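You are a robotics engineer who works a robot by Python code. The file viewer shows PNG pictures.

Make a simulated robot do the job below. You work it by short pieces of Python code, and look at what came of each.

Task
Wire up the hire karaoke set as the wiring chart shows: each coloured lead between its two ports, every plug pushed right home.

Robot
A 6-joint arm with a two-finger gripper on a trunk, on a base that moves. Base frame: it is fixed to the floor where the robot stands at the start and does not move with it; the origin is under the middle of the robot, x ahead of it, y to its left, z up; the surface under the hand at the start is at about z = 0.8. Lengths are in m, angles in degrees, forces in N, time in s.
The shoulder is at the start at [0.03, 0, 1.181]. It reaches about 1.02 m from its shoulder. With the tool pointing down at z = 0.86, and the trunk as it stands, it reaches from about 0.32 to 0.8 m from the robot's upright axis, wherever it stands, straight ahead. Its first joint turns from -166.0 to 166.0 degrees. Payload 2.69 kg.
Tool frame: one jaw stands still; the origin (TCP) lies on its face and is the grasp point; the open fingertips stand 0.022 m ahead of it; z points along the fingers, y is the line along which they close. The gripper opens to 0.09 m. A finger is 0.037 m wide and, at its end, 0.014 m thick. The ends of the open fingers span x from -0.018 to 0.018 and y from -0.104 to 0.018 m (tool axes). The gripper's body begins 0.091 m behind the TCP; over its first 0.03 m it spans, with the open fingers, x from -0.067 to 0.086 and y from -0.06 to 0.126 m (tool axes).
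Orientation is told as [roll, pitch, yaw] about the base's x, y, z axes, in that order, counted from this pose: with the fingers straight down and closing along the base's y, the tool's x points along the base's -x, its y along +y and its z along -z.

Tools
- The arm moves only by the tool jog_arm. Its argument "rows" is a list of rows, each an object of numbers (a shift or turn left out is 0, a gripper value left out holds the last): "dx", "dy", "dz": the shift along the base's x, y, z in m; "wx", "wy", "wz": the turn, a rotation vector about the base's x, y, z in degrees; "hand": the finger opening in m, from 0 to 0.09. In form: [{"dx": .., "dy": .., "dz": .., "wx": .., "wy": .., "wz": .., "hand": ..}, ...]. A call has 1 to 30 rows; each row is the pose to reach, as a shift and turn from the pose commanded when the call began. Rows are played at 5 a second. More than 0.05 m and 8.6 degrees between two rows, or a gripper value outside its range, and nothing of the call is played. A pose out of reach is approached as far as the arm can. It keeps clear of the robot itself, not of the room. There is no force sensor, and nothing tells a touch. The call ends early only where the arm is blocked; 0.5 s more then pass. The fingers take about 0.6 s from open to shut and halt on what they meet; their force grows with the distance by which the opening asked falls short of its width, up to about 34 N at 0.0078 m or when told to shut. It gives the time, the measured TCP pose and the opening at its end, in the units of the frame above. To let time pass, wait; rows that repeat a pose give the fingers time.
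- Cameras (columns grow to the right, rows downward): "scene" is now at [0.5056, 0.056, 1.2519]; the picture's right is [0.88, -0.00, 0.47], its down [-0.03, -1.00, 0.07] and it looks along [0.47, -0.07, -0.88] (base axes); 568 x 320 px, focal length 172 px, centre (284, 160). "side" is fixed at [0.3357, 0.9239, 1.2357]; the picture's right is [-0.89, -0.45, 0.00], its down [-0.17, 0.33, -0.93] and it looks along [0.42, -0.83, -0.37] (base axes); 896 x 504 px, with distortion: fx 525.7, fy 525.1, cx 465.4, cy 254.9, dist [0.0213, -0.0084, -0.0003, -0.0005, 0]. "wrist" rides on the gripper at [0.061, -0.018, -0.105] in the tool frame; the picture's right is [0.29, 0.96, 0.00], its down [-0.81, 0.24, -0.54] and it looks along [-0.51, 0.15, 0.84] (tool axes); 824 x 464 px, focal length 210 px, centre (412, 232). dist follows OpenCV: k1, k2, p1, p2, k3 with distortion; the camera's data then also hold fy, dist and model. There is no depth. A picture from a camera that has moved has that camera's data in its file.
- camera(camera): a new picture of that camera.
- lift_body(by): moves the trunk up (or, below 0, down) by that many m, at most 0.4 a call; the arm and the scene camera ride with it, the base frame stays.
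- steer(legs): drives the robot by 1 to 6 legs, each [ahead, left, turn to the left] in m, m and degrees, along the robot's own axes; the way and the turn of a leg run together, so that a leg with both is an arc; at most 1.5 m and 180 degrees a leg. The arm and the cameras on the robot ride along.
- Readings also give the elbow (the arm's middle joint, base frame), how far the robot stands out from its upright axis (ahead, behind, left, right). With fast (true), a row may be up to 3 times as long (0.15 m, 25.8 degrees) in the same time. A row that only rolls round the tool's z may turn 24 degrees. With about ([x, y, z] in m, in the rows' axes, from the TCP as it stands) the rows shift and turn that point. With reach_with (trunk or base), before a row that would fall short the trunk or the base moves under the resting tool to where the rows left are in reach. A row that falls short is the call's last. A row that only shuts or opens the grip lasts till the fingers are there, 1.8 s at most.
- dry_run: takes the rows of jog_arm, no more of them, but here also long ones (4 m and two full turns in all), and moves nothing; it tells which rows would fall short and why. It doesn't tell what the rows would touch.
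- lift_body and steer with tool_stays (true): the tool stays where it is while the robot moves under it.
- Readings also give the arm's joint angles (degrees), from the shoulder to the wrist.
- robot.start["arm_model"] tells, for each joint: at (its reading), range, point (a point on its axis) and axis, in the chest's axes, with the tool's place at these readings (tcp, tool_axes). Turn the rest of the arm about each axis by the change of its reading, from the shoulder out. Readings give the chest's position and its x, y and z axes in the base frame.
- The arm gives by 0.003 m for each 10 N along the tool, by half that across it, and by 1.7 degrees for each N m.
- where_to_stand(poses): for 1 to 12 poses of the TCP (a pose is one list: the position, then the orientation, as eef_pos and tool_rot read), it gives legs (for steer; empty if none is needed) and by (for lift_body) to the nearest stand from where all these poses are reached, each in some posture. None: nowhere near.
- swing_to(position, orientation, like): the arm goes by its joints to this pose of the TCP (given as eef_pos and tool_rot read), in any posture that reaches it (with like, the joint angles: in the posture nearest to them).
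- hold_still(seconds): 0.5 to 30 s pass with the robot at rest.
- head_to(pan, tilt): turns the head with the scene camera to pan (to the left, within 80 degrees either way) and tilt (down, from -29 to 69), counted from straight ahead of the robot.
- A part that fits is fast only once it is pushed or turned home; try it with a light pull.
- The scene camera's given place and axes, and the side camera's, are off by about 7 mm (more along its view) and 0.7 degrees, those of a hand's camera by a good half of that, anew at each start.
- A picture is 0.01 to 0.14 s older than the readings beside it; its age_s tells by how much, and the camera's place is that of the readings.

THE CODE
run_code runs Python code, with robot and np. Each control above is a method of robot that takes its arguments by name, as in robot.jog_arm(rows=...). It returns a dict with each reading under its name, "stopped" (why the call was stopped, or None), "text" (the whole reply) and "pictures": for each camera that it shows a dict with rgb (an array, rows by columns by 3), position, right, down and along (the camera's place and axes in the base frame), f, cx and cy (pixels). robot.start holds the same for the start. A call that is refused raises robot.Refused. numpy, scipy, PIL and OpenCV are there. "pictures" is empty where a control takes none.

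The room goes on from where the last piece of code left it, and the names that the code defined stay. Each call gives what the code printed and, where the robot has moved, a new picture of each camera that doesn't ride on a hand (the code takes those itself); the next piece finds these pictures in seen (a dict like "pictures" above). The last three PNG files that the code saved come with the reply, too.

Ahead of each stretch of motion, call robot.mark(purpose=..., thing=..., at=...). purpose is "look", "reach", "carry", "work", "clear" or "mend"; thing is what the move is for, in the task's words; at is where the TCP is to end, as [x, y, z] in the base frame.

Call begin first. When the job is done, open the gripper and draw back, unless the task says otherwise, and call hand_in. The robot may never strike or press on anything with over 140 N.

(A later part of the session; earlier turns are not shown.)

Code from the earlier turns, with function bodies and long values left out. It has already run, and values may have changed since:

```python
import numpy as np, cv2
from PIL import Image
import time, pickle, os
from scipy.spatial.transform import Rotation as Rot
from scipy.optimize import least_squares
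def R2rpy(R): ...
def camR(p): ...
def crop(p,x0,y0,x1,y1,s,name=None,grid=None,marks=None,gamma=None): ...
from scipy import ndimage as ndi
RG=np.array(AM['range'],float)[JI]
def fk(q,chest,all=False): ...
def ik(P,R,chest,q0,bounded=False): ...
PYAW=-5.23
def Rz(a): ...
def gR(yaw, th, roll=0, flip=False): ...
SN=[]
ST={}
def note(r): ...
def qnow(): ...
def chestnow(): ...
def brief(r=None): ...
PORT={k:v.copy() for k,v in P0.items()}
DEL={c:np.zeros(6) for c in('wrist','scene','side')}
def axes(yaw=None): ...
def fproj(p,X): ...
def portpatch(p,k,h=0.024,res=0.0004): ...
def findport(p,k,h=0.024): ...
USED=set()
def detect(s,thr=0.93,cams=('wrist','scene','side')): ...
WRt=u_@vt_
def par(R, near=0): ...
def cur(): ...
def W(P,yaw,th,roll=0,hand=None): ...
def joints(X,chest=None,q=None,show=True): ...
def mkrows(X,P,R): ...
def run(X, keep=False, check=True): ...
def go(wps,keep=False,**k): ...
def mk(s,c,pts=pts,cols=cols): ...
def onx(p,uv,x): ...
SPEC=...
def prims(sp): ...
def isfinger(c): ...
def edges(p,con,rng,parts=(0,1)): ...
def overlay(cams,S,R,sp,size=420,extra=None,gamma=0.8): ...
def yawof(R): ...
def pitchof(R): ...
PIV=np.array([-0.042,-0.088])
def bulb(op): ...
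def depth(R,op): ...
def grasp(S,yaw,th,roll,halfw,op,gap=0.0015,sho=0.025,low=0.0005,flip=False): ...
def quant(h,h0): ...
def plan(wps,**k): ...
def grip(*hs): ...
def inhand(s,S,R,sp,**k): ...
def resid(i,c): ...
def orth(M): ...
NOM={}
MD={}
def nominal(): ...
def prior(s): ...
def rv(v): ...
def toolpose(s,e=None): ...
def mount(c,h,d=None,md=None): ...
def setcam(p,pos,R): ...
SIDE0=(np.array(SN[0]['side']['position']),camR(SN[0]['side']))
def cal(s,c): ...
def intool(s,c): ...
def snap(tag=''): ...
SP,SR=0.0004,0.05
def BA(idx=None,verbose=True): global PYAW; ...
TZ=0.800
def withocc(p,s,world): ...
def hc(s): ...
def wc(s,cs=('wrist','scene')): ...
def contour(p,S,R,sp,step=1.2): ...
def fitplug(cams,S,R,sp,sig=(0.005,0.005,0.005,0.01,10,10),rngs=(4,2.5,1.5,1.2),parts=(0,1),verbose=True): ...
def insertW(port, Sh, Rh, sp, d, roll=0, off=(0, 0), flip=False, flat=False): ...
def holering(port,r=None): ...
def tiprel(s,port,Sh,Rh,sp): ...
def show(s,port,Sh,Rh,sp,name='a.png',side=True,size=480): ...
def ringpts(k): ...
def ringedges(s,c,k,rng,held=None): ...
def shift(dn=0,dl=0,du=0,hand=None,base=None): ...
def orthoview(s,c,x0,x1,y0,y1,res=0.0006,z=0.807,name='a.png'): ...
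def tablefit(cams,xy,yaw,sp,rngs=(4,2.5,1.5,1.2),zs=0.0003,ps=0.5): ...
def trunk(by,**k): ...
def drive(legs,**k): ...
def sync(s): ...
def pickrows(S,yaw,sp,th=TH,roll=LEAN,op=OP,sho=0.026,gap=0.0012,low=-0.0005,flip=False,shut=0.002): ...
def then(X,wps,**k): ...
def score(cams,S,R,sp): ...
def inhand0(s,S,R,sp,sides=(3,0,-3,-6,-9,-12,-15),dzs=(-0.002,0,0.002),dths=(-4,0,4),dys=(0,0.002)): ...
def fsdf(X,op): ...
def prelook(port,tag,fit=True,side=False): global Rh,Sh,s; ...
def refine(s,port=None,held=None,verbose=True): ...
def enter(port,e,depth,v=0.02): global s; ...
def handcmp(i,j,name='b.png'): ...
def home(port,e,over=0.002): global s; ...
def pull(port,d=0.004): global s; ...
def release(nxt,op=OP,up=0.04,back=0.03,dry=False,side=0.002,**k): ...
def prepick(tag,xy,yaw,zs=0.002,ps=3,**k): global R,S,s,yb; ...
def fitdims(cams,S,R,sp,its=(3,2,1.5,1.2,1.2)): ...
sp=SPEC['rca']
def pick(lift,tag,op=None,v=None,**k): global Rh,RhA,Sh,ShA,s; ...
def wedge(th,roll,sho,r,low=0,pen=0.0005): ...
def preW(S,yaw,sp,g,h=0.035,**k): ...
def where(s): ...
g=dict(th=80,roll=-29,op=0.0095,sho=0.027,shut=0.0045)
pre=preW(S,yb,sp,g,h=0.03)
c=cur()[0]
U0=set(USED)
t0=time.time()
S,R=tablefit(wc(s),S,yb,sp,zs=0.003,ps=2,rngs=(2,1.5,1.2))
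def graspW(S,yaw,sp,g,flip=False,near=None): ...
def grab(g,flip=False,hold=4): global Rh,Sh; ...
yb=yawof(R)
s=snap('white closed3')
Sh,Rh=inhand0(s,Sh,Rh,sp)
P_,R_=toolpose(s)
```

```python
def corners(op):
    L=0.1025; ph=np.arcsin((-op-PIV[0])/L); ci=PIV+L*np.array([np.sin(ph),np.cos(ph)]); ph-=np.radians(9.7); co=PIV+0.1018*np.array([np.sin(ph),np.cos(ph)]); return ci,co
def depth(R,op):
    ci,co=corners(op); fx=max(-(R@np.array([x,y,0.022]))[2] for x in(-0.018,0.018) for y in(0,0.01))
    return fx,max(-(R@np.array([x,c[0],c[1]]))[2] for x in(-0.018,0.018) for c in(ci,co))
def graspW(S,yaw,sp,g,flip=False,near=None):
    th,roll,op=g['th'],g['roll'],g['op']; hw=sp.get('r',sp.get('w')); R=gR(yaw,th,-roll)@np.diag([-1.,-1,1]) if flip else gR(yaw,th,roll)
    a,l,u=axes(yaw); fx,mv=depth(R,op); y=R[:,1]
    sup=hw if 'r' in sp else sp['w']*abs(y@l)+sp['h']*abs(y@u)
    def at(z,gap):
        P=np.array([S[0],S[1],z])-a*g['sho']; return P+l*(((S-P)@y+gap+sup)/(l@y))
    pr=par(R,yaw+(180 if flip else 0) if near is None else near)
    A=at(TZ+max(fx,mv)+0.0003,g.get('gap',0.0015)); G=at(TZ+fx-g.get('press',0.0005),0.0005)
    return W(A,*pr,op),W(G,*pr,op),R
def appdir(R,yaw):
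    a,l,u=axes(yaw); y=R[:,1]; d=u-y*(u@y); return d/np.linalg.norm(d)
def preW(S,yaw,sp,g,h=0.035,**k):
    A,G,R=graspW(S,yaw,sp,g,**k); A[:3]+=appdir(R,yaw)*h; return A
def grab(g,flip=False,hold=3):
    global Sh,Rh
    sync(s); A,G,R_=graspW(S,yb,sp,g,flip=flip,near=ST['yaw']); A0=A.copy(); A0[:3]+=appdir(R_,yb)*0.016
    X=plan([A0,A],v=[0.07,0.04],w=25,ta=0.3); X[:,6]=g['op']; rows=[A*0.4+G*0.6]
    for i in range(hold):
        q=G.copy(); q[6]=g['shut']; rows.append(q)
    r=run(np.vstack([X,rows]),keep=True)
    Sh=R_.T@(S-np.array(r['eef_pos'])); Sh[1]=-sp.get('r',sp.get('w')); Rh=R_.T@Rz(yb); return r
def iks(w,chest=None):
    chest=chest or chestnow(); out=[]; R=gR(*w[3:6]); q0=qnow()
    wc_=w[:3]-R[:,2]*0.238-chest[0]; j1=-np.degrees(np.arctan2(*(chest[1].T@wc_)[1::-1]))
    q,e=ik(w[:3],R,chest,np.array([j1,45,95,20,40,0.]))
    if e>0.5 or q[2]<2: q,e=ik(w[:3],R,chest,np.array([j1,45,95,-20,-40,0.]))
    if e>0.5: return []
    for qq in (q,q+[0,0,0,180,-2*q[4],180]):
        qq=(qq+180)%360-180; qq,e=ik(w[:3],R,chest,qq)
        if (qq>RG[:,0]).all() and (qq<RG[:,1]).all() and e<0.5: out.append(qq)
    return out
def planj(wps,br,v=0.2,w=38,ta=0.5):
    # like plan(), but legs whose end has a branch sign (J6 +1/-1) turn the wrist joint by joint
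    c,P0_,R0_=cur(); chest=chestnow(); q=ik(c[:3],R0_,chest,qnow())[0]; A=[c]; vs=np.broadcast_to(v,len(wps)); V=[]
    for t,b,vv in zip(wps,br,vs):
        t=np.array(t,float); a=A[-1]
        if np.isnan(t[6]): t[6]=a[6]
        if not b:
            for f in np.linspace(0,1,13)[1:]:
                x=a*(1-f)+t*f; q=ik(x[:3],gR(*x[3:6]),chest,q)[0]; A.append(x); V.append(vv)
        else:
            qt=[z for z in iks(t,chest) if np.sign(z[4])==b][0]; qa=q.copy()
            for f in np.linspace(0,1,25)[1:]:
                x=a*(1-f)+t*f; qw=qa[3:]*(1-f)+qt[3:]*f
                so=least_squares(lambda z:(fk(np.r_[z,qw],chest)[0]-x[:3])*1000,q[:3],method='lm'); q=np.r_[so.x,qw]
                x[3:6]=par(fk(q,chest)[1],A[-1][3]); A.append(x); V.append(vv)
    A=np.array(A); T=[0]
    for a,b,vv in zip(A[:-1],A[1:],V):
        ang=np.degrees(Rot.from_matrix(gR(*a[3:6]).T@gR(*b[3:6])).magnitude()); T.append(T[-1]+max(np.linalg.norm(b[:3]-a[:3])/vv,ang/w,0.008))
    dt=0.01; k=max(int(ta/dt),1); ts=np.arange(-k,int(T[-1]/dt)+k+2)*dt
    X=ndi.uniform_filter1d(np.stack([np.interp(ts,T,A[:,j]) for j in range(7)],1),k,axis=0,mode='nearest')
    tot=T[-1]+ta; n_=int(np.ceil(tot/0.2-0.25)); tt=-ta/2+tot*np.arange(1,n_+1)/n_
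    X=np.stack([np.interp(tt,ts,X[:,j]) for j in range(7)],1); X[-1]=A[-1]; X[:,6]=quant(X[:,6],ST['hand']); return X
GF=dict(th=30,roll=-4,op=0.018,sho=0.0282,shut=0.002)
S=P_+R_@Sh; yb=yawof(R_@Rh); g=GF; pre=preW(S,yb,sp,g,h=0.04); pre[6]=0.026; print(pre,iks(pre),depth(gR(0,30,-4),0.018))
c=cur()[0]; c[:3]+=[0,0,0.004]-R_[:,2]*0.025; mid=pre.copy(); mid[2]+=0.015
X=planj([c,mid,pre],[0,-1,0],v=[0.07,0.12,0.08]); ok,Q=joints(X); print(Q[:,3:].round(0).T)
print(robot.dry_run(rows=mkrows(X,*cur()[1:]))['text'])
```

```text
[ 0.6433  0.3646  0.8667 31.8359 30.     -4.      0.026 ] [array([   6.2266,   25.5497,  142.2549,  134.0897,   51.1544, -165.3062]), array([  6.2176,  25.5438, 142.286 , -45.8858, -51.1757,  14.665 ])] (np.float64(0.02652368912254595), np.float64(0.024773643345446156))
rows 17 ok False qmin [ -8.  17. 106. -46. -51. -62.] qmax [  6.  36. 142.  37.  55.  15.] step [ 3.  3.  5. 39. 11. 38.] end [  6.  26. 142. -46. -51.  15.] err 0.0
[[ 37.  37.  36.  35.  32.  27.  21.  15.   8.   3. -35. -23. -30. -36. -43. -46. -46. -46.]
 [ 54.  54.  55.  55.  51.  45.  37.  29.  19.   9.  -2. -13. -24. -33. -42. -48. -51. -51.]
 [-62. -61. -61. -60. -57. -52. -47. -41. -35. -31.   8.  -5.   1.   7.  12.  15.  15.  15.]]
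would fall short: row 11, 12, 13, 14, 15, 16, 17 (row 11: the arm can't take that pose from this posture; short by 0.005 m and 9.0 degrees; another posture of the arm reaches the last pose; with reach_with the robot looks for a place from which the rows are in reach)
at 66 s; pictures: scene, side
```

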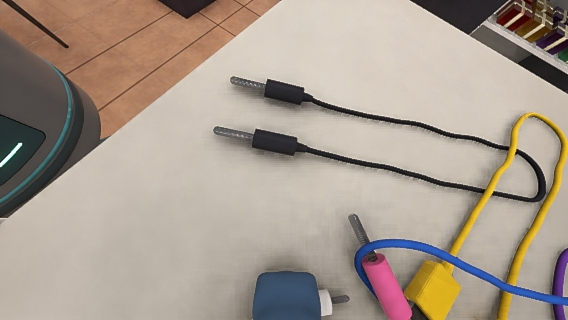

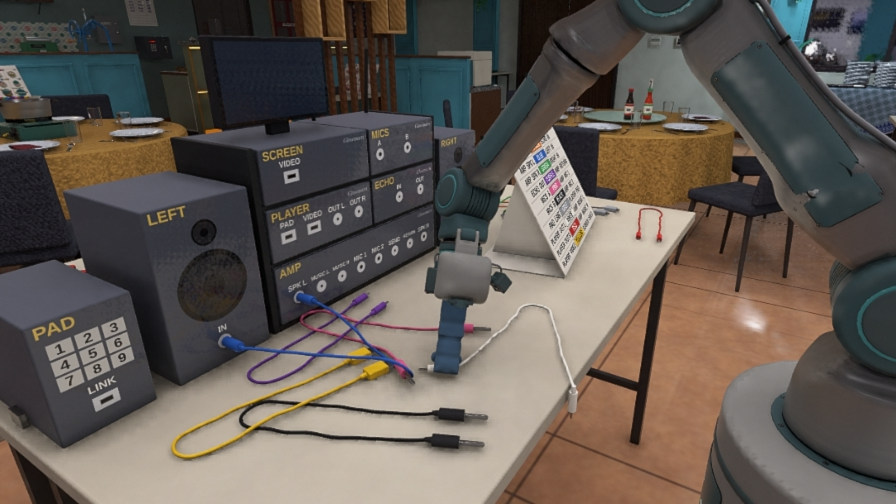

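```python
def q7(q): return [float(x) for x in (q[0],q[1],0,q[2],q[3],q[4],q[5])]
HANDPTS=np.array([[x,y,z] for x in(-0.0185,0.0185) for y,z in((0,0.022),(0.018,0.015),(-0.04,0.014))]+[[0.087,y,-0.116] for y in(-0.035,0)]+[[0.074,y,-0.097] for y in(-0.035,0)]+[[x,y,z] for x in(-0.04,0.04) for y in(0.065,0.128) for z in(-0.066,-0.14)]+[[-0.05,y,z] for y in(-0.025,0.025) for z in(-0.095,-0.145)]+[[x,-0.062,z] for x in(-0.028,0.028) for z in(-0.075,-0.15)])
def swingpath(qt,q0=None,chest=None):
    q0=qnow() if q0 is None else q0; chest=chest or chestnow(); out=[]
    for f in np.linspace(0,1,9):
        P,R=fk(q0*(1-f)+qt*f,chest); H=P+HANDPTS@R.T; out.append(np.r_[P,H[:,2].min(),(H@axes()[0]).max()-PORT['MIC1']@axes()[0]])
    print(np.array(out).round(3).T)
def swing(w,br):
    qt=[z for z in iks(w) if np.sign(z[4])==br][0]
    r=note(robot.swing_to(position=[float(x) for x in w[:3]],orientation=[float(x) for x in R2rpy(gR(*w[3:6]))],like=q7(qt))); ST['cmd']=None; ST['yaw']=w[3]; brief()
c=cur()[0]; c[:3]+=[0,0,0.004]-R_[:,2]*0.025; c2=c.copy(); c2[:3]+=[0,0,0.045]; c2[6]=0.026
go([c,c2],v=[0.07,0.12])
swingpath([z for z in iks(pre) if z[4]<0][0])
```

```text
t 67.4 P [0.6479, 0.3477, 0.8884] err(n,l,u) mm [-0.9 -1.3 -0.3] ang err [-0.1  0.   0.1] w 0.0261 q [  6.  29. 105.  33.  61. -56.] chest z 0.9935
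[[ 0.645  0.647  0.654  0.665  0.678  0.688  0.688  0.674  0.643]
 [ 0.348  0.302  0.262  0.235  0.226  0.238  0.268  0.313  0.365]
 [ 0.891  0.85   0.824  0.812  0.811  0.816  0.828  0.844  0.867]
 [ 0.857  0.823  0.8    0.787  0.784  0.789  0.799  0.816  0.84 ]
 [-0.206 -0.218 -0.223 -0.219 -0.205 -0.197 -0.199 -0.215 -0.249]]
at 67 s; pictures: scene, side
```

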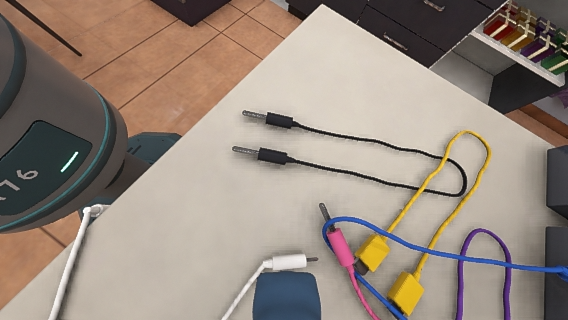

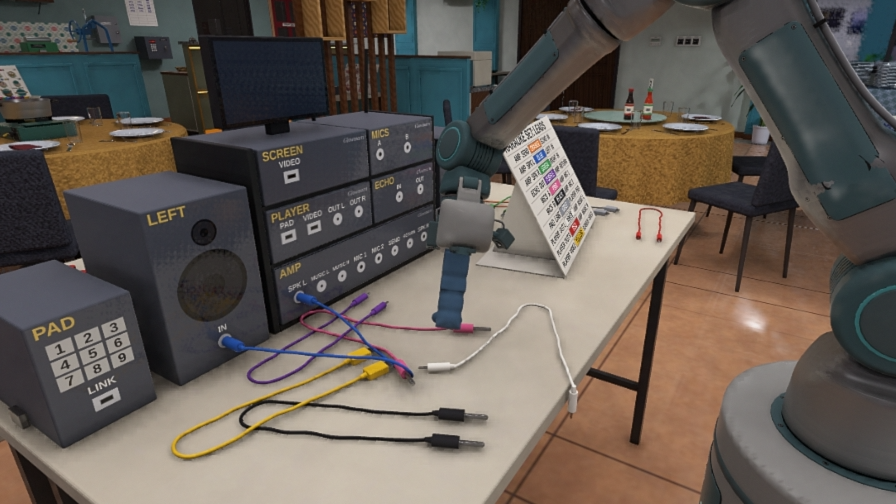

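```python
hi=pre.copy(); hi[2]+=0.09; hi[0]+=0.01
swingpath([z for z in iks(hi) if z[4]<0][0])
robot.mark(purpose='mend',thing='white lead: grip its plug with the hand flat after the misses',at=graspW(S,yb,sp,g)[1][:3].tolist())
swing(hi,-1)
X=plan([pre],v=0.15); joints(X); print(robot.dry_run(rows=mkrows(then(X,[graspW(S,yb,sp,g)[1]]),*cur()[1:]))['text'])
s=snap('white hi'); crop(s['wrist'],0,0,824,464,1.5,'w.png');
```

```text
[[ 0.645  0.648  0.658  0.674  0.691  0.703  0.705  0.689  0.653]
 [ 0.348  0.299  0.256  0.228  0.219  0.231  0.263  0.31   0.365]
 [ 0.891  0.866  0.857  0.862  0.876  0.896  0.918  0.938  0.957]
 [ 0.857  0.84   0.832  0.836  0.849  0.868  0.889  0.91   0.93 ]
 [-0.206 -0.218 -0.221 -0.212 -0.194 -0.183 -0.183 -0.201 -0.239]]
t 70.3 P [0.6531, 0.3648, 0.9566] rot [8.0, -59.8, 24.7] w 0.0261 q [5.9, 11.1, 0.0, 139.6, -58.4, -40.5, 33.2] base [0.1144, 0.2824, -0.0] chest z 0.9935 stopped None
rows 6 ok True qmin [  6.  11. 139. -58. -51.  15.] qmax [  6.  26. 142. -46. -40.  33.] step [0. 4. 1. 4. 3. 5.] end [  6.  26. 142. -46. -51.  15.] err 0.0
every row is in reach
at 70 s; pictures: scene, side, w.png
```

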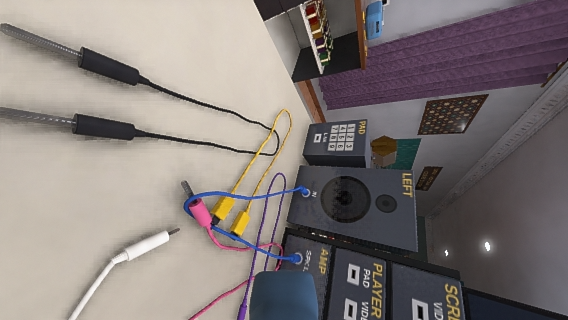

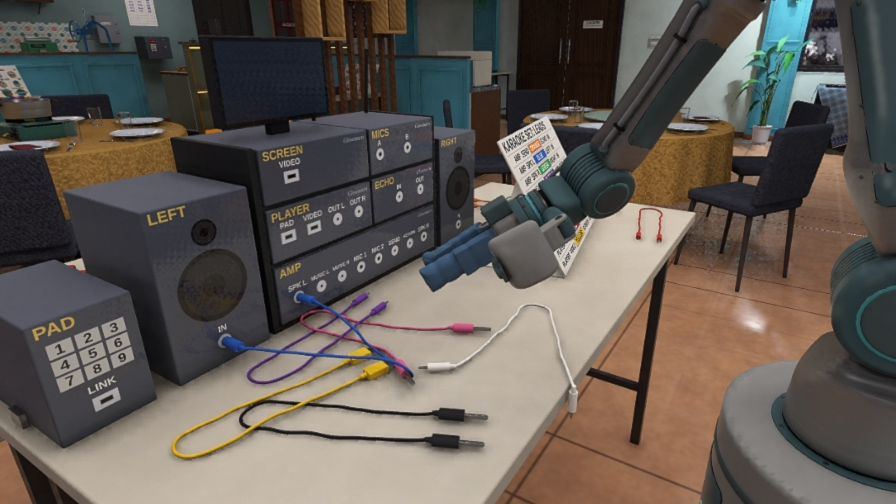

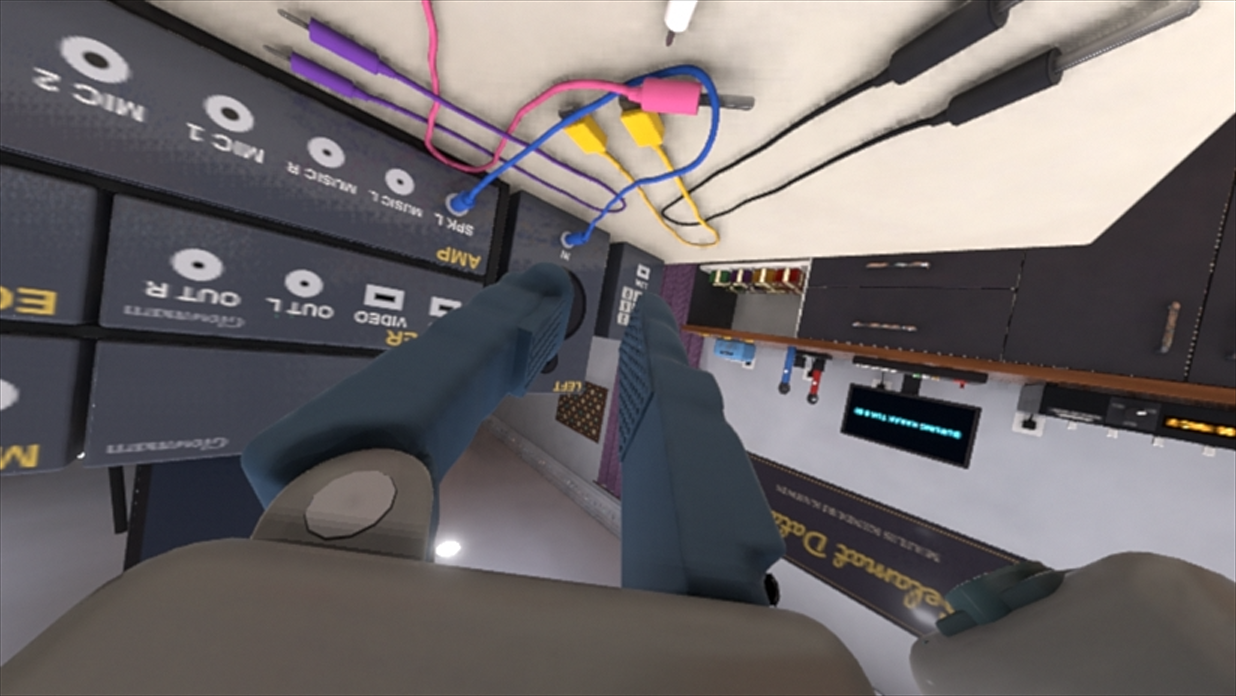

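```python
detect(s,0.94); print([o[0][0]+o[1] for o in s['obs']])
go([pre],v=0.15)
s=snap('white pre4'); detect(s,0.94)
BA()
S,R=tablefit(wc(s),S,yb,sp,zs=0.002,ps=2); yb=yawof(R)
Image.fromarray(overlay(wc(s),S,R,sp,400,gamma=0.8)).save('a.png')
```

```text
['wMUSL', 'wMUSR', 'wMIC1', 'wMIC2', 'wPVID', 'wOUTL', 'wOUTR', 'wLINK', 'sPPAD', 'sLINK']
t 71.9 P [0.6441, 0.3651, 0.8662] err(n,l,u) mm [ 0.8  0.5 -0.5] ang err [ 0.5 -0.1 -0.1] w 0.0261 q [  7.  25. 143. -47. -51.  15.] chest z 0.9935
wrist [-2.3 -0.8 -6.2] [-0.09 -0.35  0.19] +- [0.2 0.3 0.3] [0.02 0.02 0.03]
scene [-1.2  1.5 -5.7] [-0.92  0.14 -0.02] +- [0.6 0.6 0.6] [0.07 0.07 0.07]
side [ 0.9 -5.1 -5.1] [-0.06  0.1  -0.15] +- [0.9 0.9 0.6] [0.04 0.05 0.04]
yaw -5.40 SPKL [0.9329 0.3463 0.8485] [0.2795 0.2817 0.3834]
9wr5:0.08 9sc1:0.08 10wr4:0.10 10sc1:0.09 11wr4:0.15 11sc1:0.12 12wr11:0.08 12sc4:0.09 13wr9:0.10 13sc2:0.12 14wr6:0.05 14sc4:0.03 15wr2:0.01 16wr1:0.01 17wr1:0.01 18wr1:0.02 19wr1:0.01 20wr2:0.06 21wr3:0.02 25wr1:0.01 27wr8:0.05 27sc2:0.70 28wr6:0.08 28sc2:0.91
17 LIN home [-0.22 -0.01 -0.29] [-0.01  0.    0.01]
18 LIN pull [ 0.36 -0.43 -0.24] [-0.01  0.   -0.02]
19 LIN pull [ 0.17 -0.28 -0.24] [-0.01  0.   -0.01]
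20 white pre [-0.55 -0.52  0.01] [0.   0.   0.02]
21 white lifted [-0.32  0.07 -0.25] [0.   0.03 0.03]
25 white pre3 [ 0.   -0.02 -0.07] [-0.01  0.01 -0.  ]
27 white hi [-0.03  0.16  0.08] [ 0.01  0.01 -0.03]
28 white pre4 [ 0.   -0.06 -0.13] [0.1  0.02 0.01]
 fit n [(43, 0), (86, 19)] med res 0.18 sig [0.14 0.07 0.09] [0.  0.3 0.2]
 plug [0.6678 0.3753 0.806 ] yaw 32.7 pitch 1.2
at 72 s; pictures: scene, side, a.png
```

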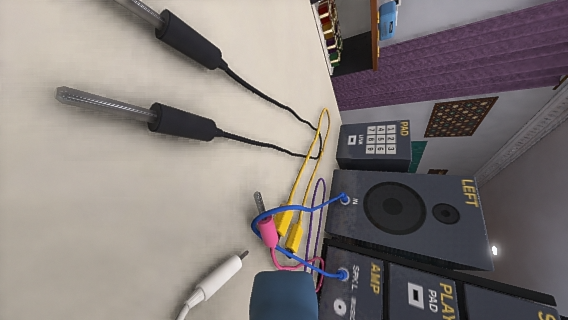

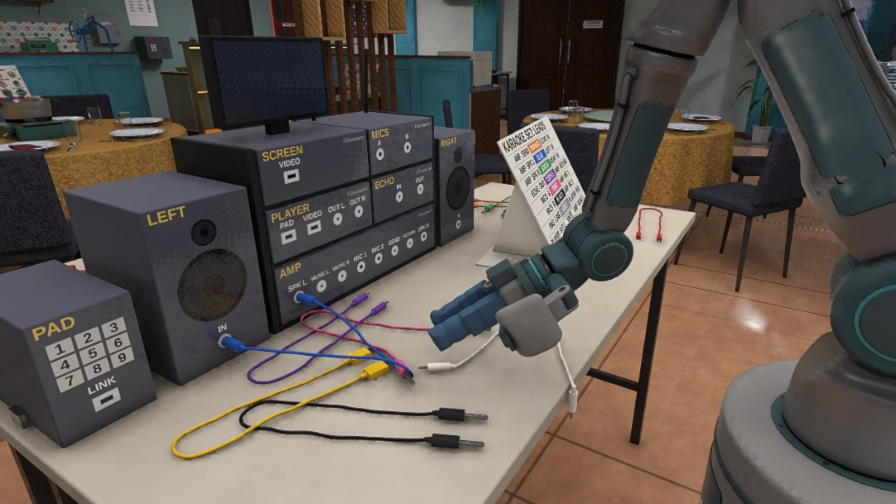

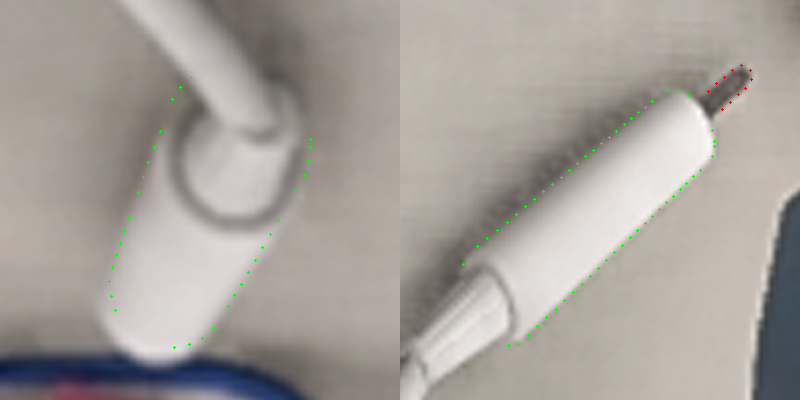

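```python
for i in list(range(8,len(SN))):
    s_=SN[i]; Rt=s_['T0'][1]; Rw=camR(s_['wrist'])@WRt.T
    print(i,s_['tag'],s_['r']['head pan, tilt'],Rot.from_matrix(Rw.T@camR(s_['scene'])).as_euler('xyz',degrees=True).round(2),(Rw.T@(s_['scene']['position']-s_['P'])*1000).round(1),'g in tool',(-Rt[2]).round(2))
print(resid(27,'scene'),resid(28,'scene'))
```

```text
8 blue SPKL pre [-0.1, 9.9] [ -10.03    0.02 -179.97] [ -0.9  97.7 -62. ] g in tool [0.18 0.   0.98]
9 blue SPKL in5 [-0.1, 9.9] [ -9.95  -0.04 179.99] [ -0.3  97.  -62. ] g in tool [0.18 0.   0.98]
10 blue SPKL home [-0.1, 9.9] [  -9.9     0.02 -179.95] [ -1.1  98.4 -63.4] g in tool [0.2  0.   0.98]
11 blue SPKL pull [-0.1, 9.9] [ -10.04   -0.06 -179.99] [ -0.9  98.7 -63.2] g in tool [ 0.21 -0.    0.98]
12 blue2 high [-0.1, 9.9] [ -9.94   0.05 179.94] [  0.9  96.7 -62.3] g in tool [ 0.24 -0.24  0.94]
13 blue2 pre [-0.1, 9.9] [ -9.97   0.01 179.97] [  0.1  97.8 -62.6] g in tool [ 0.25 -0.24  0.94]
14 blue2 lifted [-0.1, 9.9] [-10.    -0.03 179.92] [ -0.1  98.5 -61.1] g in tool [0.26 0.   0.96]
15 blue2 LIN pre [-0.1, 9.9] [ -9.99   0.01 179.93] [ -0.2  98.  -61.6] g in tool [ 0.23 -0.    0.97]
16 LIN in [-0.1, 9.9] [ -9.99  -0.09 179.92] [ -0.3  97.4 -61.6] g in tool [ 0.23 -0.    0.97]
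17 LIN home [-0.1, 9.9] [  -9.99   -0.1  -179.94] [ -1.5  97.1 -61.9] g in tool [ 0.22 -0.01  0.98]
18 LIN pull [-0.1, 9.9] [ -10.01   -0.03 -179.93] [ -1.3  97.3 -61.8] g in tool [ 0.23 -0.01  0.97]
19 LIN pull [-0.1, 9.9] [ -9.92  -0.12 179.98] [  0.5  97.3 -63.7] g in tool [ 0.23 -0.01  0.97]
20 white pre [-0.1, 9.9] [  -9.92   -0.05 -179.97] [ -0.   97.6 -62.3] g in tool [ 0.16 -0.25  0.96]
21 white lifted [-0.1, 9.9] [-10.04  -0.01 179.99] [  0.4  98.4 -62.4] g in tool [ 0.17 -0.    0.98]
22 white pre2 [-0.1, 9.9] [ -9.93   0.03 179.93] [  0.5  97.7 -62. ] g in tool [ 0.17 -0.45  0.88]
23 white closed [-0.1, 9.9] [  -9.94   -0.05 -179.99] [  0.2  97.2 -61.9] g in tool [ 0.16 -0.45  0.88]
24 white probe [-0.1, 9.9] [-10.05   0.04 180.  ] [  0.6  97.6 -61.3] g in tool [ 0.16 -0.45  0.88]
25 white pre3 [-0.1, 9.9] [  -9.95   -0.   -180.  ] [  0.6  97.7 -62.6] g in tool [ 0.15 -0.48  0.86]
26 white closed3 [-0.1, 9.9] [  -9.96   -0.02 -179.98] [  0.   98.5 -61.5] g in tool [ 0.15 -0.49  0.86]
27 white hi [-0.1, 9.9] [-10.02  -0.04 179.91] [ -0.1  97.8 -61.1] g in tool [ 0.86 -0.07  0.5 ]
28 white pre4 [-0.1, 9.9] [ -9.91  -0.05 179.96] [  0.3  97.  -62.5] g in tool [ 0.87 -0.07  0.5 ]
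[('PPAD', [1.2, -0.18], 0.98), ('LINK', [0.68, 0.12], 0.98)] [('PPAD', [1.63, -0.17], 0.98), ('LINK', [0.79, -0.08], 0.98)]
at 72 s; pictures: none, as the robot has not moved
```

```python
def BAtest(free=('f','k'),loss='linear',sag=False):
    idx=[i for i in range(len(SN)) if SN[i].get('obs')]; keys=list(PORT); nk=len(keys); cams=['wrist','scene','side']
    x0=np.r_[np.concatenate([DEL[c] for c in cams]),np.zeros(14),np.concatenate([PORT[k] for k in keys]),np.concatenate([SN[i]['e'] for i in idx])]; o1=32; o3=o1+3*nk
    G=[]
    for a,i in enumerate(idx):
        for ci,c in enumerate(cams):
            ob=[o for o in SN[i]['obs'] if o[0]==c]
            if ob: G.append((a,i,ci,c,np.array([keys.index(o[1]) for o in ob]),np.array([o[2] for o in ob]),{k:v for k,v in SN[i][c].items() if k in('f','fy','cx','cy','dist')}))
    sg=np.array([0.02 if 'f' in free else 1e-6]*2+[0.05 if 'k' in free else 1e-6]*2+[3 if 'c' in free else 1e-6]*4+[0.02 if sag else 1e-6]*6)
    def f(x,detail=False):
        PP=x[o1:o3].reshape(-1,3); r=[]; det=[]; e=x[o3:].reshape(-1,6); ER=Rot.from_rotvec(e[:,3:]).as_matrix(); z=x[18:32]
        for a,i,ci,c,ki,uv,p in G:
            p=dict(p)
            if c=='side': pos,Rr=SIDE0[0]+SIDE0[1]@x[12:15],SIDE0[1]@rv(x[15:18])
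            else:
                P=SN[i]['T0'][0]+e[a,:3]; R=ER[a]@SN[i]['T0'][1]; d=x[6*ci:6*ci+6].copy()
                if c=='scene' and i>0: d=d+z[8:14]*(-R[2,0])
                mp,mR=mount(c,SN[i]['head'],d); pos,Rr=P+R@mp,R@mR
                p['f']*=1+z[ci]; p['dist']=[z[2+ci],0,0,0,0]; p['cx']+=z[4+2*ci]; p['cy']+=z[5+2*ci]
            p['position']=pos; p['R']=Rr; er=fproj(p,PP[ki])-uv; r.append(er.ravel()/0.1); det.append('%d%s:%.2f'%(i,c[:2],np.sqrt((er**2).mean())))
        if detail: return ' '.join(d for d in det if 'sc' in d or float(d.split(':')[1])>0.1)
        for ci,(a,b) in enumerate([(0.004,0.45),(0.007,0.7),(0.007,0.7)]): r.append(x[6*ci:6*ci+3]/a); r.append(x[6*ci+3:6*ci+6]/np.radians(b))
        r.append(z/sg); r.append((e[:,:3]/SP).ravel()); r.append((e[:,3:]/np.radians(SR)).ravel()); return np.concatenate(r)
    so=least_squares(f,x0,loss=loss,x_scale=np.r_[np.full(18,1e-3),np.minimum(sg,[1e-3]*4+[0.3]*4+[1e-3]*6),np.full(len(x0)-32,1e-3)],max_nfev=15); x=so.x
    print(free,sag,'cost %.0f'%so.cost,'z',x[18:32].round(4),'\n  w',(x[:3]*1000).round(1),np.degrees(x[3:6]).round(2),'s',(x[6:9]*1000).round(1),np.degrees(x[9:12]).round(2),'\n ',f(x,True))
BAtest(()); BAtest(('f','k','c')); BAtest((),sag=True)
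```

```text
() False cost 299 z [-0.  0.  0.  0. -0. -0. -0. -0.  0. -0. -0.  0.  0. -0.] 
  w [-2.4 -0.9 -6.3] [-0.12 -0.34  0.19] s [-1.2  1.4 -5.6] [-0.91  0.18 -0.02] 
  0wr:0.13 0sc:0.12 1wr:0.17 1sc:0.07 2sc:0.10 3sc:0.07 4sc:0.05 7wr:0.19 7sc:0.12 8sc:0.05 9sc:0.09 10sc:0.14 11wr:0.15 11sc:0.18 12sc:0.08 13wr:0.11 13sc:0.13 14sc:0.04 27sc:0.34 28wr:0.12 28sc:0.34
('f', 'k', 'c') False cost 168 z [-0.0017 -0.0003 -0.0002 -0.001  -0.8201 -0.9519 -1.1824 -0.0854  0.     -0.     -0.      0.      0.     -0.    ] 
  w [-4.  -1.8 -6.1] [ 0.05 -0.4   0.28] s [-2.1  3.4 -6.1] [-0.77 -0.05 -0.1 ] 
  0wr:0.13 0sc:0.09 1wr:0.14 1sc:0.05 2sc:0.07 3sc:0.06 4sc:0.05 7wr:0.11 7sc:0.10 8sc:0.07 9sc:0.04 10sc:0.05 11sc:0.05 12sc:0.08 13sc:0.12 14sc:0.04 27sc:0.13 28sc:0.21
() True cost 173 z [-0.      0.      0.      0.     -0.     -0.     -0.     -0.      0.0028 -0.0016 -0.0008 -0.0017  0.0002  0.0013] 
  w [-2.4 -0.9 -6. ] [-0.09 -0.34  0.2 ] s [-1.8  1.8 -5.2] [-0.89  0.2  -0.05] 
  0wr:0.12 0sc:0.06 1wr:0.17 1sc:0.06 2sc:0.06 3sc:0.06 4sc:0.05 7wr:0.18 7sc:0.13 8sc:0.03 9sc:0.06 10sc:0.11 11wr:0.12 11sc:0.14 12sc:0.06 13sc:0.10 14sc:0.04 27sc:0.14 28sc:0.10
at 72 s; pictures: none, as the robot has not moved
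```

```python
def fixc(s):
    if not s.get('cfix'):
        for c in('wrist','scene','side'):
            s[c]=dict(s[c]); s[c]['cx']-=0.5; s[c]['cy']-=0.5
        s['cfix']=True
for s_ in SN: fixc(s_)
_snap2=snap
def snap(tag=''):
    s=_snap2(tag); fixc(s); return s
BAtest(()); BAtest(('f','k','c')); BAtest((),sag=True)
```

```text
() False cost 206 z [-0.  0.  0.  0. -0. -0. -0.  0.  0. -0. -0.  0.  0. -0.] 
  w [-3.5 -1.4 -6.5] [-0.04 -0.37  0.26] s [-1.5  2.6 -5.9] [-0.75  0.1  -0.1 ] 
  0wr:0.13 0sc:0.10 1wr:0.15 1sc:0.05 2sc:0.08 3sc:0.05 4sc:0.05 7wr:0.16 7sc:0.11 8sc:0.06 9sc:0.07 10sc:0.08 11sc:0.12 12sc:0.08 13sc:0.12 14sc:0.05 27sc:0.23 28sc:0.26
('f', 'k', 'c') False cost 168 z [-0.0017 -0.0003 -0.0002 -0.001  -0.3224 -0.453  -0.6837  0.4149  0.     -0.     -0.      0.      0.     -0.    ] 
  w [-4.  -1.8 -6.1] [ 0.05 -0.4   0.28] s [-2.1  3.4 -6.1] [-0.76 -0.05 -0.1 ] 
  0wr:0.13 0sc:0.09 1wr:0.14 1sc:0.05 2sc:0.07 3sc:0.06 4sc:0.05 7wr:0.11 7sc:0.10 8sc:0.07 9sc:0.04 10sc:0.05 11sc:0.05 12sc:0.08 13sc:0.12 14sc:0.04 27sc:0.13 28sc:0.21
() True cost 124 z [-0.      0.      0.      0.     -0.      0.     -0.      0.      0.0028  0.0003 -0.0011  0.0019 -0.0011  0.0005] 
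  w [-3.5 -1.4 -6.3] [-0.02 -0.38  0.27] s [-2.2  2.7 -5.5] [-0.76  0.13 -0.11] 
  0wr:0.11 0sc:0.05 1wr:0.16 1sc:0.05 2sc:0.06 3sc:0.04 4sc:0.04 7wr:0.14 7sc:0.10 8sc:0.04 9sc:0.03 10sc:0.07 11sc:0.09 12sc:0.06 13sc:0.09 14sc:0.06 27sc:0.13 28sc:0.11
at 72 s; pictures: none, as the robot has not moved
```

```python
BA(verbose=False)
s2=snap('white pre4b'); detect(s2,0.9); s2['e']=SN[28]['e'].copy(); s2['T0']=SN[28]['T0']
print([(o[0],o[1],o[2].round(2),round(o[3],2)) for o in s2['obs']]); print([(o[0],o[1],o[2].round(2)) for o in SN[28]['obs']])
row=[]
for ss,c in [(SN[27],'scene'),(s2,'scene'),(SN[27],'wrist'),(s2,'wrist')]:
    ims=[]
    for k in ['LINK','LIN','SPKL','MUSL','PPAD','PVID','SVID']:
        im=np.ascontiguousarray(portpatch(cal(ss,c),k,0.024,0.00024)[0]); cv2.drawMarker(im,(100,100),(255,0,0),cv2.MARKER_CROSS,200,1); ims.append(im)
    row.append(np.hstack(ims))
Image.fromarray(np.vstack(row)).save('a.png')
```

```text
[('wrist', 'MUSL', array([254.27, 185.01]), 0.99), ('wrist', 'MUSR', array([205.46, 174.85]), 0.99), ('wrist', 'MIC1', array([141.32, 161.42]), 0.99), ('wrist', 'MIC2', array([ 53.15, 142.94]), 0.99), ('wrist', 'OUTL', array([191.24, 258.73]), 0.99), ('wrist', 'OUTR', array([120.94, 258.55]), 0.99), ('scene', 'PPAD', array([415.18, 294.65]), 0.98), ('scene', 'LINK', array([351.58, 139.53]), 0.98)]
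[('wrist', 'MUSL', array([254.27, 185.01])), ('wrist', 'MUSR', array([205.46, 174.85])), ('wrist', 'MIC1', array([141.31, 161.42])), ('wrist', 'MIC2', array([ 53.15, 142.95])), ('wrist', 'OUTL', array([191.24, 258.73])), ('wrist', 'OUTR', array([120.94, 258.55])), ('scene', 'PPAD', array([415.19, 294.65])), ('scene', 'LINK', array([351.58, 139.52]))]
at 72 s; pictures: a.png
```

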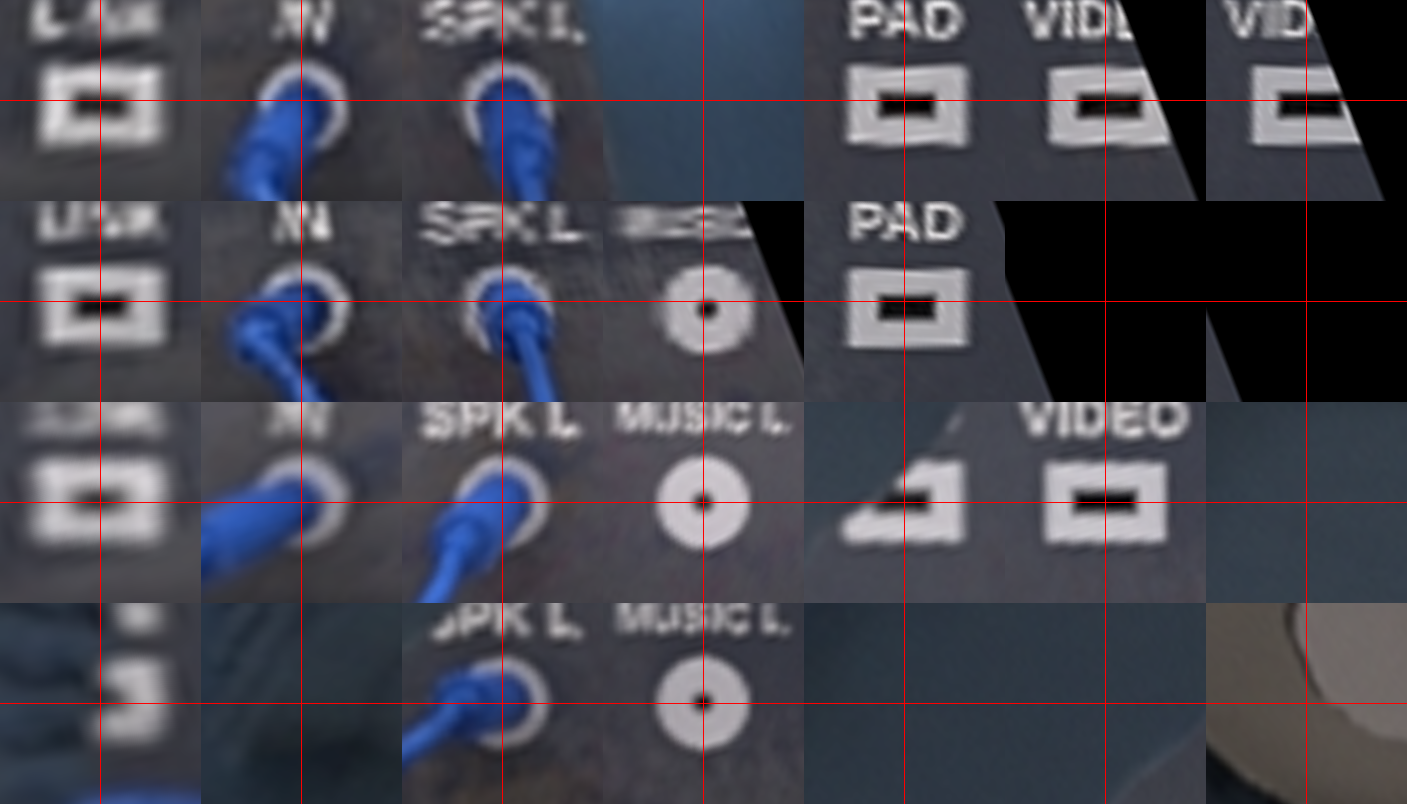

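```python
import inspect
NOM['h1f']=NOM['h1']; MD['h1f']=np.array([0.002,0,0,0,0,0.]); MSIG={'h1f':(0.002,0.12)}
for i in (27,28,29): SN[i]['head']='h1f'
SN[29]['obs']=[]
def BA(idx=None,verbose=True):
    global PYAW
    idx=[i for i in (range(len(SN)) if idx is None else idx) if SN[i].get('obs')]
    keys=list(PORT); cams=['wrist','scene','side']; hs=list(MD); nk=len(keys)
    o0=18; o1=o0+6*len(hs); o2=o1+3*nk; o3=o2+2
    x0=np.r_[np.concatenate([DEL[c] for c in cams]),np.concatenate([MD[h] for h in hs]),np.concatenate([PORT[k] for k in keys]),PYAW,np.median([PORT[k]@axes()[0] for k in keys]),np.concatenate([SN[i]['e'] for i in idx])]
    G=[]; ms=np.array([[MSIG.get(h,(0.0006,0.08))[0]]*3+[np.radians(MSIG.get(h,(0.0006,0.08))[1])]*3 for h in hs]).ravel()
    for a,i in enumerate(idx):
        for ci,c in enumerate(cams):
            ob=[o for o in SN[i]['obs'] if o[0]==c]
            if ob: G.append((a,i,ci,c,np.array([keys.index(o[1]) for o in ob]),np.array([o[2] for o in ob]),{k:v for k,v in SN[i][c].items() if k in('f','fy','cx','cy','dist')}))
    def f(x,detail=False):
        PP=x[o1:o2].reshape(-1,3); r=[]; det=[]; e=x[o3:].reshape(-1,6); ER=Rot.from_rotvec(e[:,3:]).as_matrix()
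        M={'wrist':mount('wrist',None,x[:6])}; M.update({h:mount('scene',h,x[6:12],x[o0+6*j:o0+6*j+6]) for j,h in enumerate(hs)})
        for a,i,ci,c,ki,uv,p in G:
            if c=='side': pos,Rr=SIDE0[0]+SIDE0[1]@x[12:15],SIDE0[1]@rv(x[15:18])
            else:
                P=SN[i]['T0'][0]+e[a,:3]; R=ER[a]@SN[i]['T0'][1]; mp,mR=M['wrist' if c=='wrist' else SN[i]['head']]; pos,Rr=P+R@mp,R@mR
            p['position']=pos; p['R']=Rr; er=fproj(p,PP[ki])-uv; r.append(er.ravel()/0.1); det.append('%d%s%d:%.2f'%(i,c[:2],len(ki),np.sqrt((er**2).mean())))
        if detail: return ' '.join(det[-14:])
        for ci,(a,b) in enumerate([(0.004,0.45),(0.007,0.7),(0.007,0.7)]): r.append(x[6*ci:6*ci+3]/a); r.append(x[6*ci+3:6*ci+6]/np.radians(b))
        r.append(x[o0:o1]/ms)
        n=axes(x[o2])[0]; r.append((PP@n-x[o2+1])/np.array([0.002 if k in('LIN','RIN','LINK') else 0.0001 for k in keys]))
        for grp in (['SPKL','MUSL','MUSR','MIC1','MIC2','SEND','RET','SPKR'],['PPAD','PVID','OUTL','OUTR','EIN','EOUT'],['SVID','MA','MB'],['LIN','RIN','LINK']):
            z=np.array([PP[keys.index(k),2] for k in grp]); r.append((z-z.mean())/(0.0001 if len(grp)>3 else 0.0003))
        r.append((e[:,:3]/SP).ravel()); r.append((e[:,3:]/np.radians(SR)).ravel())
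        return np.concatenate(r)
    sol=least_squares(f,x0,loss='soft_l1',f_scale=2.5,x_scale=np.r_[np.full(o2,1e-3),0.1,1e-3,np.full(len(x0)-o3,1e-3)],max_nfev=25); x=sol.x
    for ci,c in enumerate(cams): DEL[c]=x[6*ci:6*ci+6].copy()
    for j,h in enumerate(hs): MD[h]=x[o0+6*j:o0+6*j+6].copy()
    for j,k in enumerate(keys): PORT[k]=x[o1+3*j:o1+3*j+3].copy()
    PYAW=x[o2]
    for a,i in enumerate(idx): SN[i]['e']=x[o3+6*a:o3+6*a+6].copy()
    if verbose:
        print({c:((DEL[c][:3]*1000).round(1).tolist(),np.degrees(DEL[c][3:]).round(2).tolist()) for c in cams},{h:((MD[h][:3]*1000).round(1).tolist(),np.degrees(MD[h][3:]).round(2).tolist()) for h in hs})
        print('yaw %.2f'%PYAW,'SPKL',PORT['SPKL'],f(x,True))
_snap3=snap
def snap(tag=''):
    s=_snap3(tag)
    if s['head']=='h1' and -s['T0'][1][2,0]>0.6: s['head']='h1f'
    return s
def robustfit(cams,S,yaw,sp,**k):
    # table fit from several starts, best edge score wins
    out=[]; a,l,u=axes(yaw)
    for d in (0*l,l*0.002,-l*0.002,a*0.003,-a*0.003):
        Sn,Rn=fitplug(cams,np.array([S[0],S[1],TZ+sp.get('r',sp.get('h'))+0.0005])+d,Rz(yaw),sp,sig=(0.006,0.006,k.get('zs',0.001),0.01,k.get('ps',1),12),verbose=False); out.append((score(cams,Sn,Rn,sp),Sn,Rn))
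    out.sort(key=lambda b:-b[0]); S,R=out[0][1:]; print(' plug',S.round(4),'yaw %.1f pitch %.1f'%(yawof(R),pitchof(R)),'scores',[round(float(o[0]),1) for o in out]); return S,R
BA(); s=SN[28]
S,R=robustfit(wc(s)+[cal(s,'side')],S,yb,sp); yb=yawof(R)
Image.fromarray(overlay(wc(s)+[cal(s,'side')],S,R,sp,400,gamma=0.8)).save('a.png')
```

```text
{'wrist': ([-3.3, -1.5, -6.2], [-0.03, -0.39, 0.23]), 'scene': ([-1.6, 2.2, -5.7], [-0.79, 0.07, -0.1]), 'side': ([0.0, -4.3, -3.6], [0.03, 0.11, -0.11])} {'h0': ([0.2, 0.0, 0.1], [-0.03, -0.02, 0.01]), 'h1': ([-0.3, 0.1, -0.1], [0.06, -0.02, -0.01]), 'h1f': ([0.7, -1.6, -0.3], [-0.08, 0.09, -0.01])}
yaw -5.42 SPKL [0.9327 0.3456 0.8483] 14wr6:0.05 14sc4:0.04 15wr2:0.01 16wr1:0.01 17wr1:0.02 18wr1:0.01 19wr1:0.01 20wr2:0.05 21wr3:0.01 25wr1:0.01 27wr8:0.02 27sc2:0.08 28wr6:0.04 28sc2:0.05
 plug [0.6695 0.3749 0.8061] yaw 32.6 pitch 1.5 scores [22.8, 22.8, 22.8, 22.8, 20.8]
at 72 s; pictures: a.png
```

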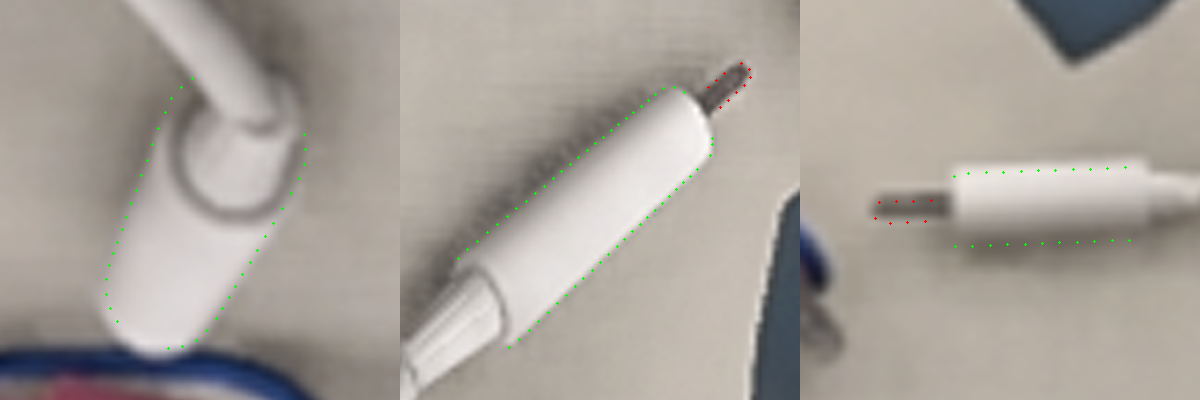

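```python
grab(GF)
s=snap('white closed4'); where(s); Sh,Rh=inhand0(s,Sh,Rh,sp,sides=(4,0,-4,-8)); P_,R_=toolpose(s); print(P_+R_@Sh)
Image.fromarray(overlay(hc(s)+[intool(s,'side')],Sh,Rh,sp,450)).save('a.png')
```

```text
t 74.6 P [0.6422, 0.3621, 0.8294] err(n,l,u) mm [-0.7 -2.   3.4] ang err [ 0.1 -0.1 -0.1] w 0.0013 q [  7.  32. 142. -44. -56.   9.] chest z 0.9936
 tool [0.6421 0.3621 0.8284] cmd [0.643 0.364 0.826] par [32.6 29.9 -4.1] w 0.0013
 scores [7.8, 6.4, 5.5]
 fit n [(22, 0), (10, 0)] med res 0.24 sig [0.43 1.37 0.61] [0.  1.2 2.8]
 in hand S [  7.5 -14.3  32.6] theta 29.0 side -17.6 tip [  1.4 -18.3  43.6]
[0.6696 0.3646 0.8047]
at 75 s; pictures: scene, side, a.png
```

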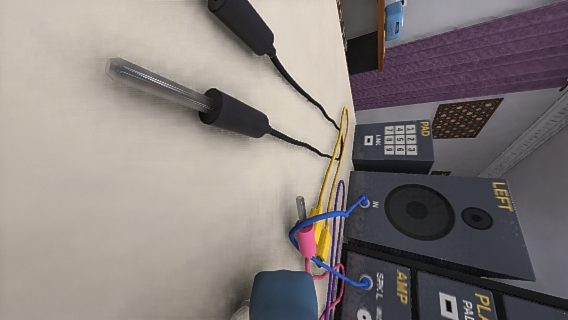

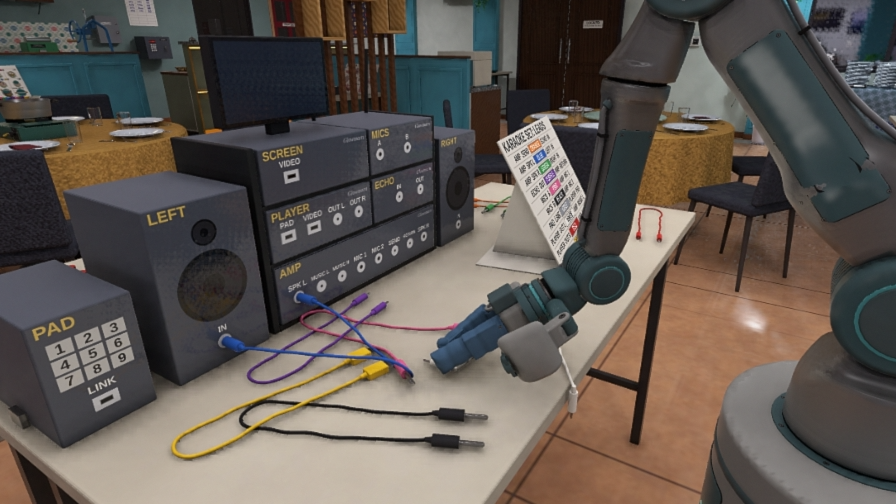

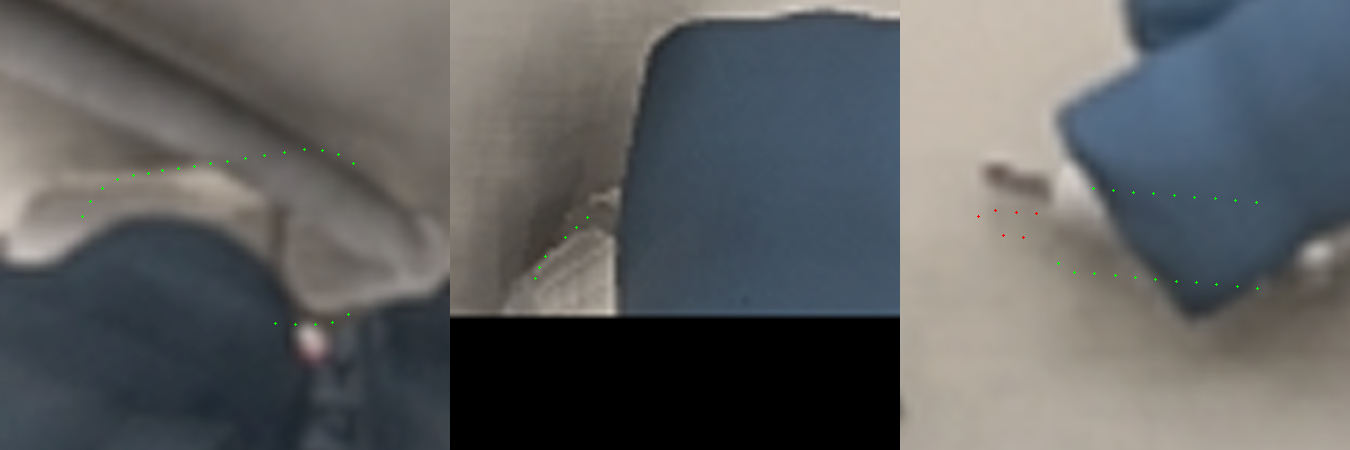

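```python
c=cur()[0]; c1=c.copy(); c1[2]+=0.02; c2=c.copy(); c2[2]+=0.12; c2[0]+=0.01; c2[6]=0.024
go([c1,c2],v=[0.07,0.16])
s=snap('white hi2'); detect(s,0.94)
orthoview(s,'side',0.6,0.74,0.29,0.45,res=0.0003)
```

```text
t 76.4 P [0.6511, 0.3645, 0.9477] err(n,l,u) mm [-2.   0.3  1.7] ang err [-0.3  0.2  0.1] w 0.0241 q [  6.  12. 140. -58. -41.  32.] chest z 0.9935
at 76 s; pictures: scene, side, a.png
```

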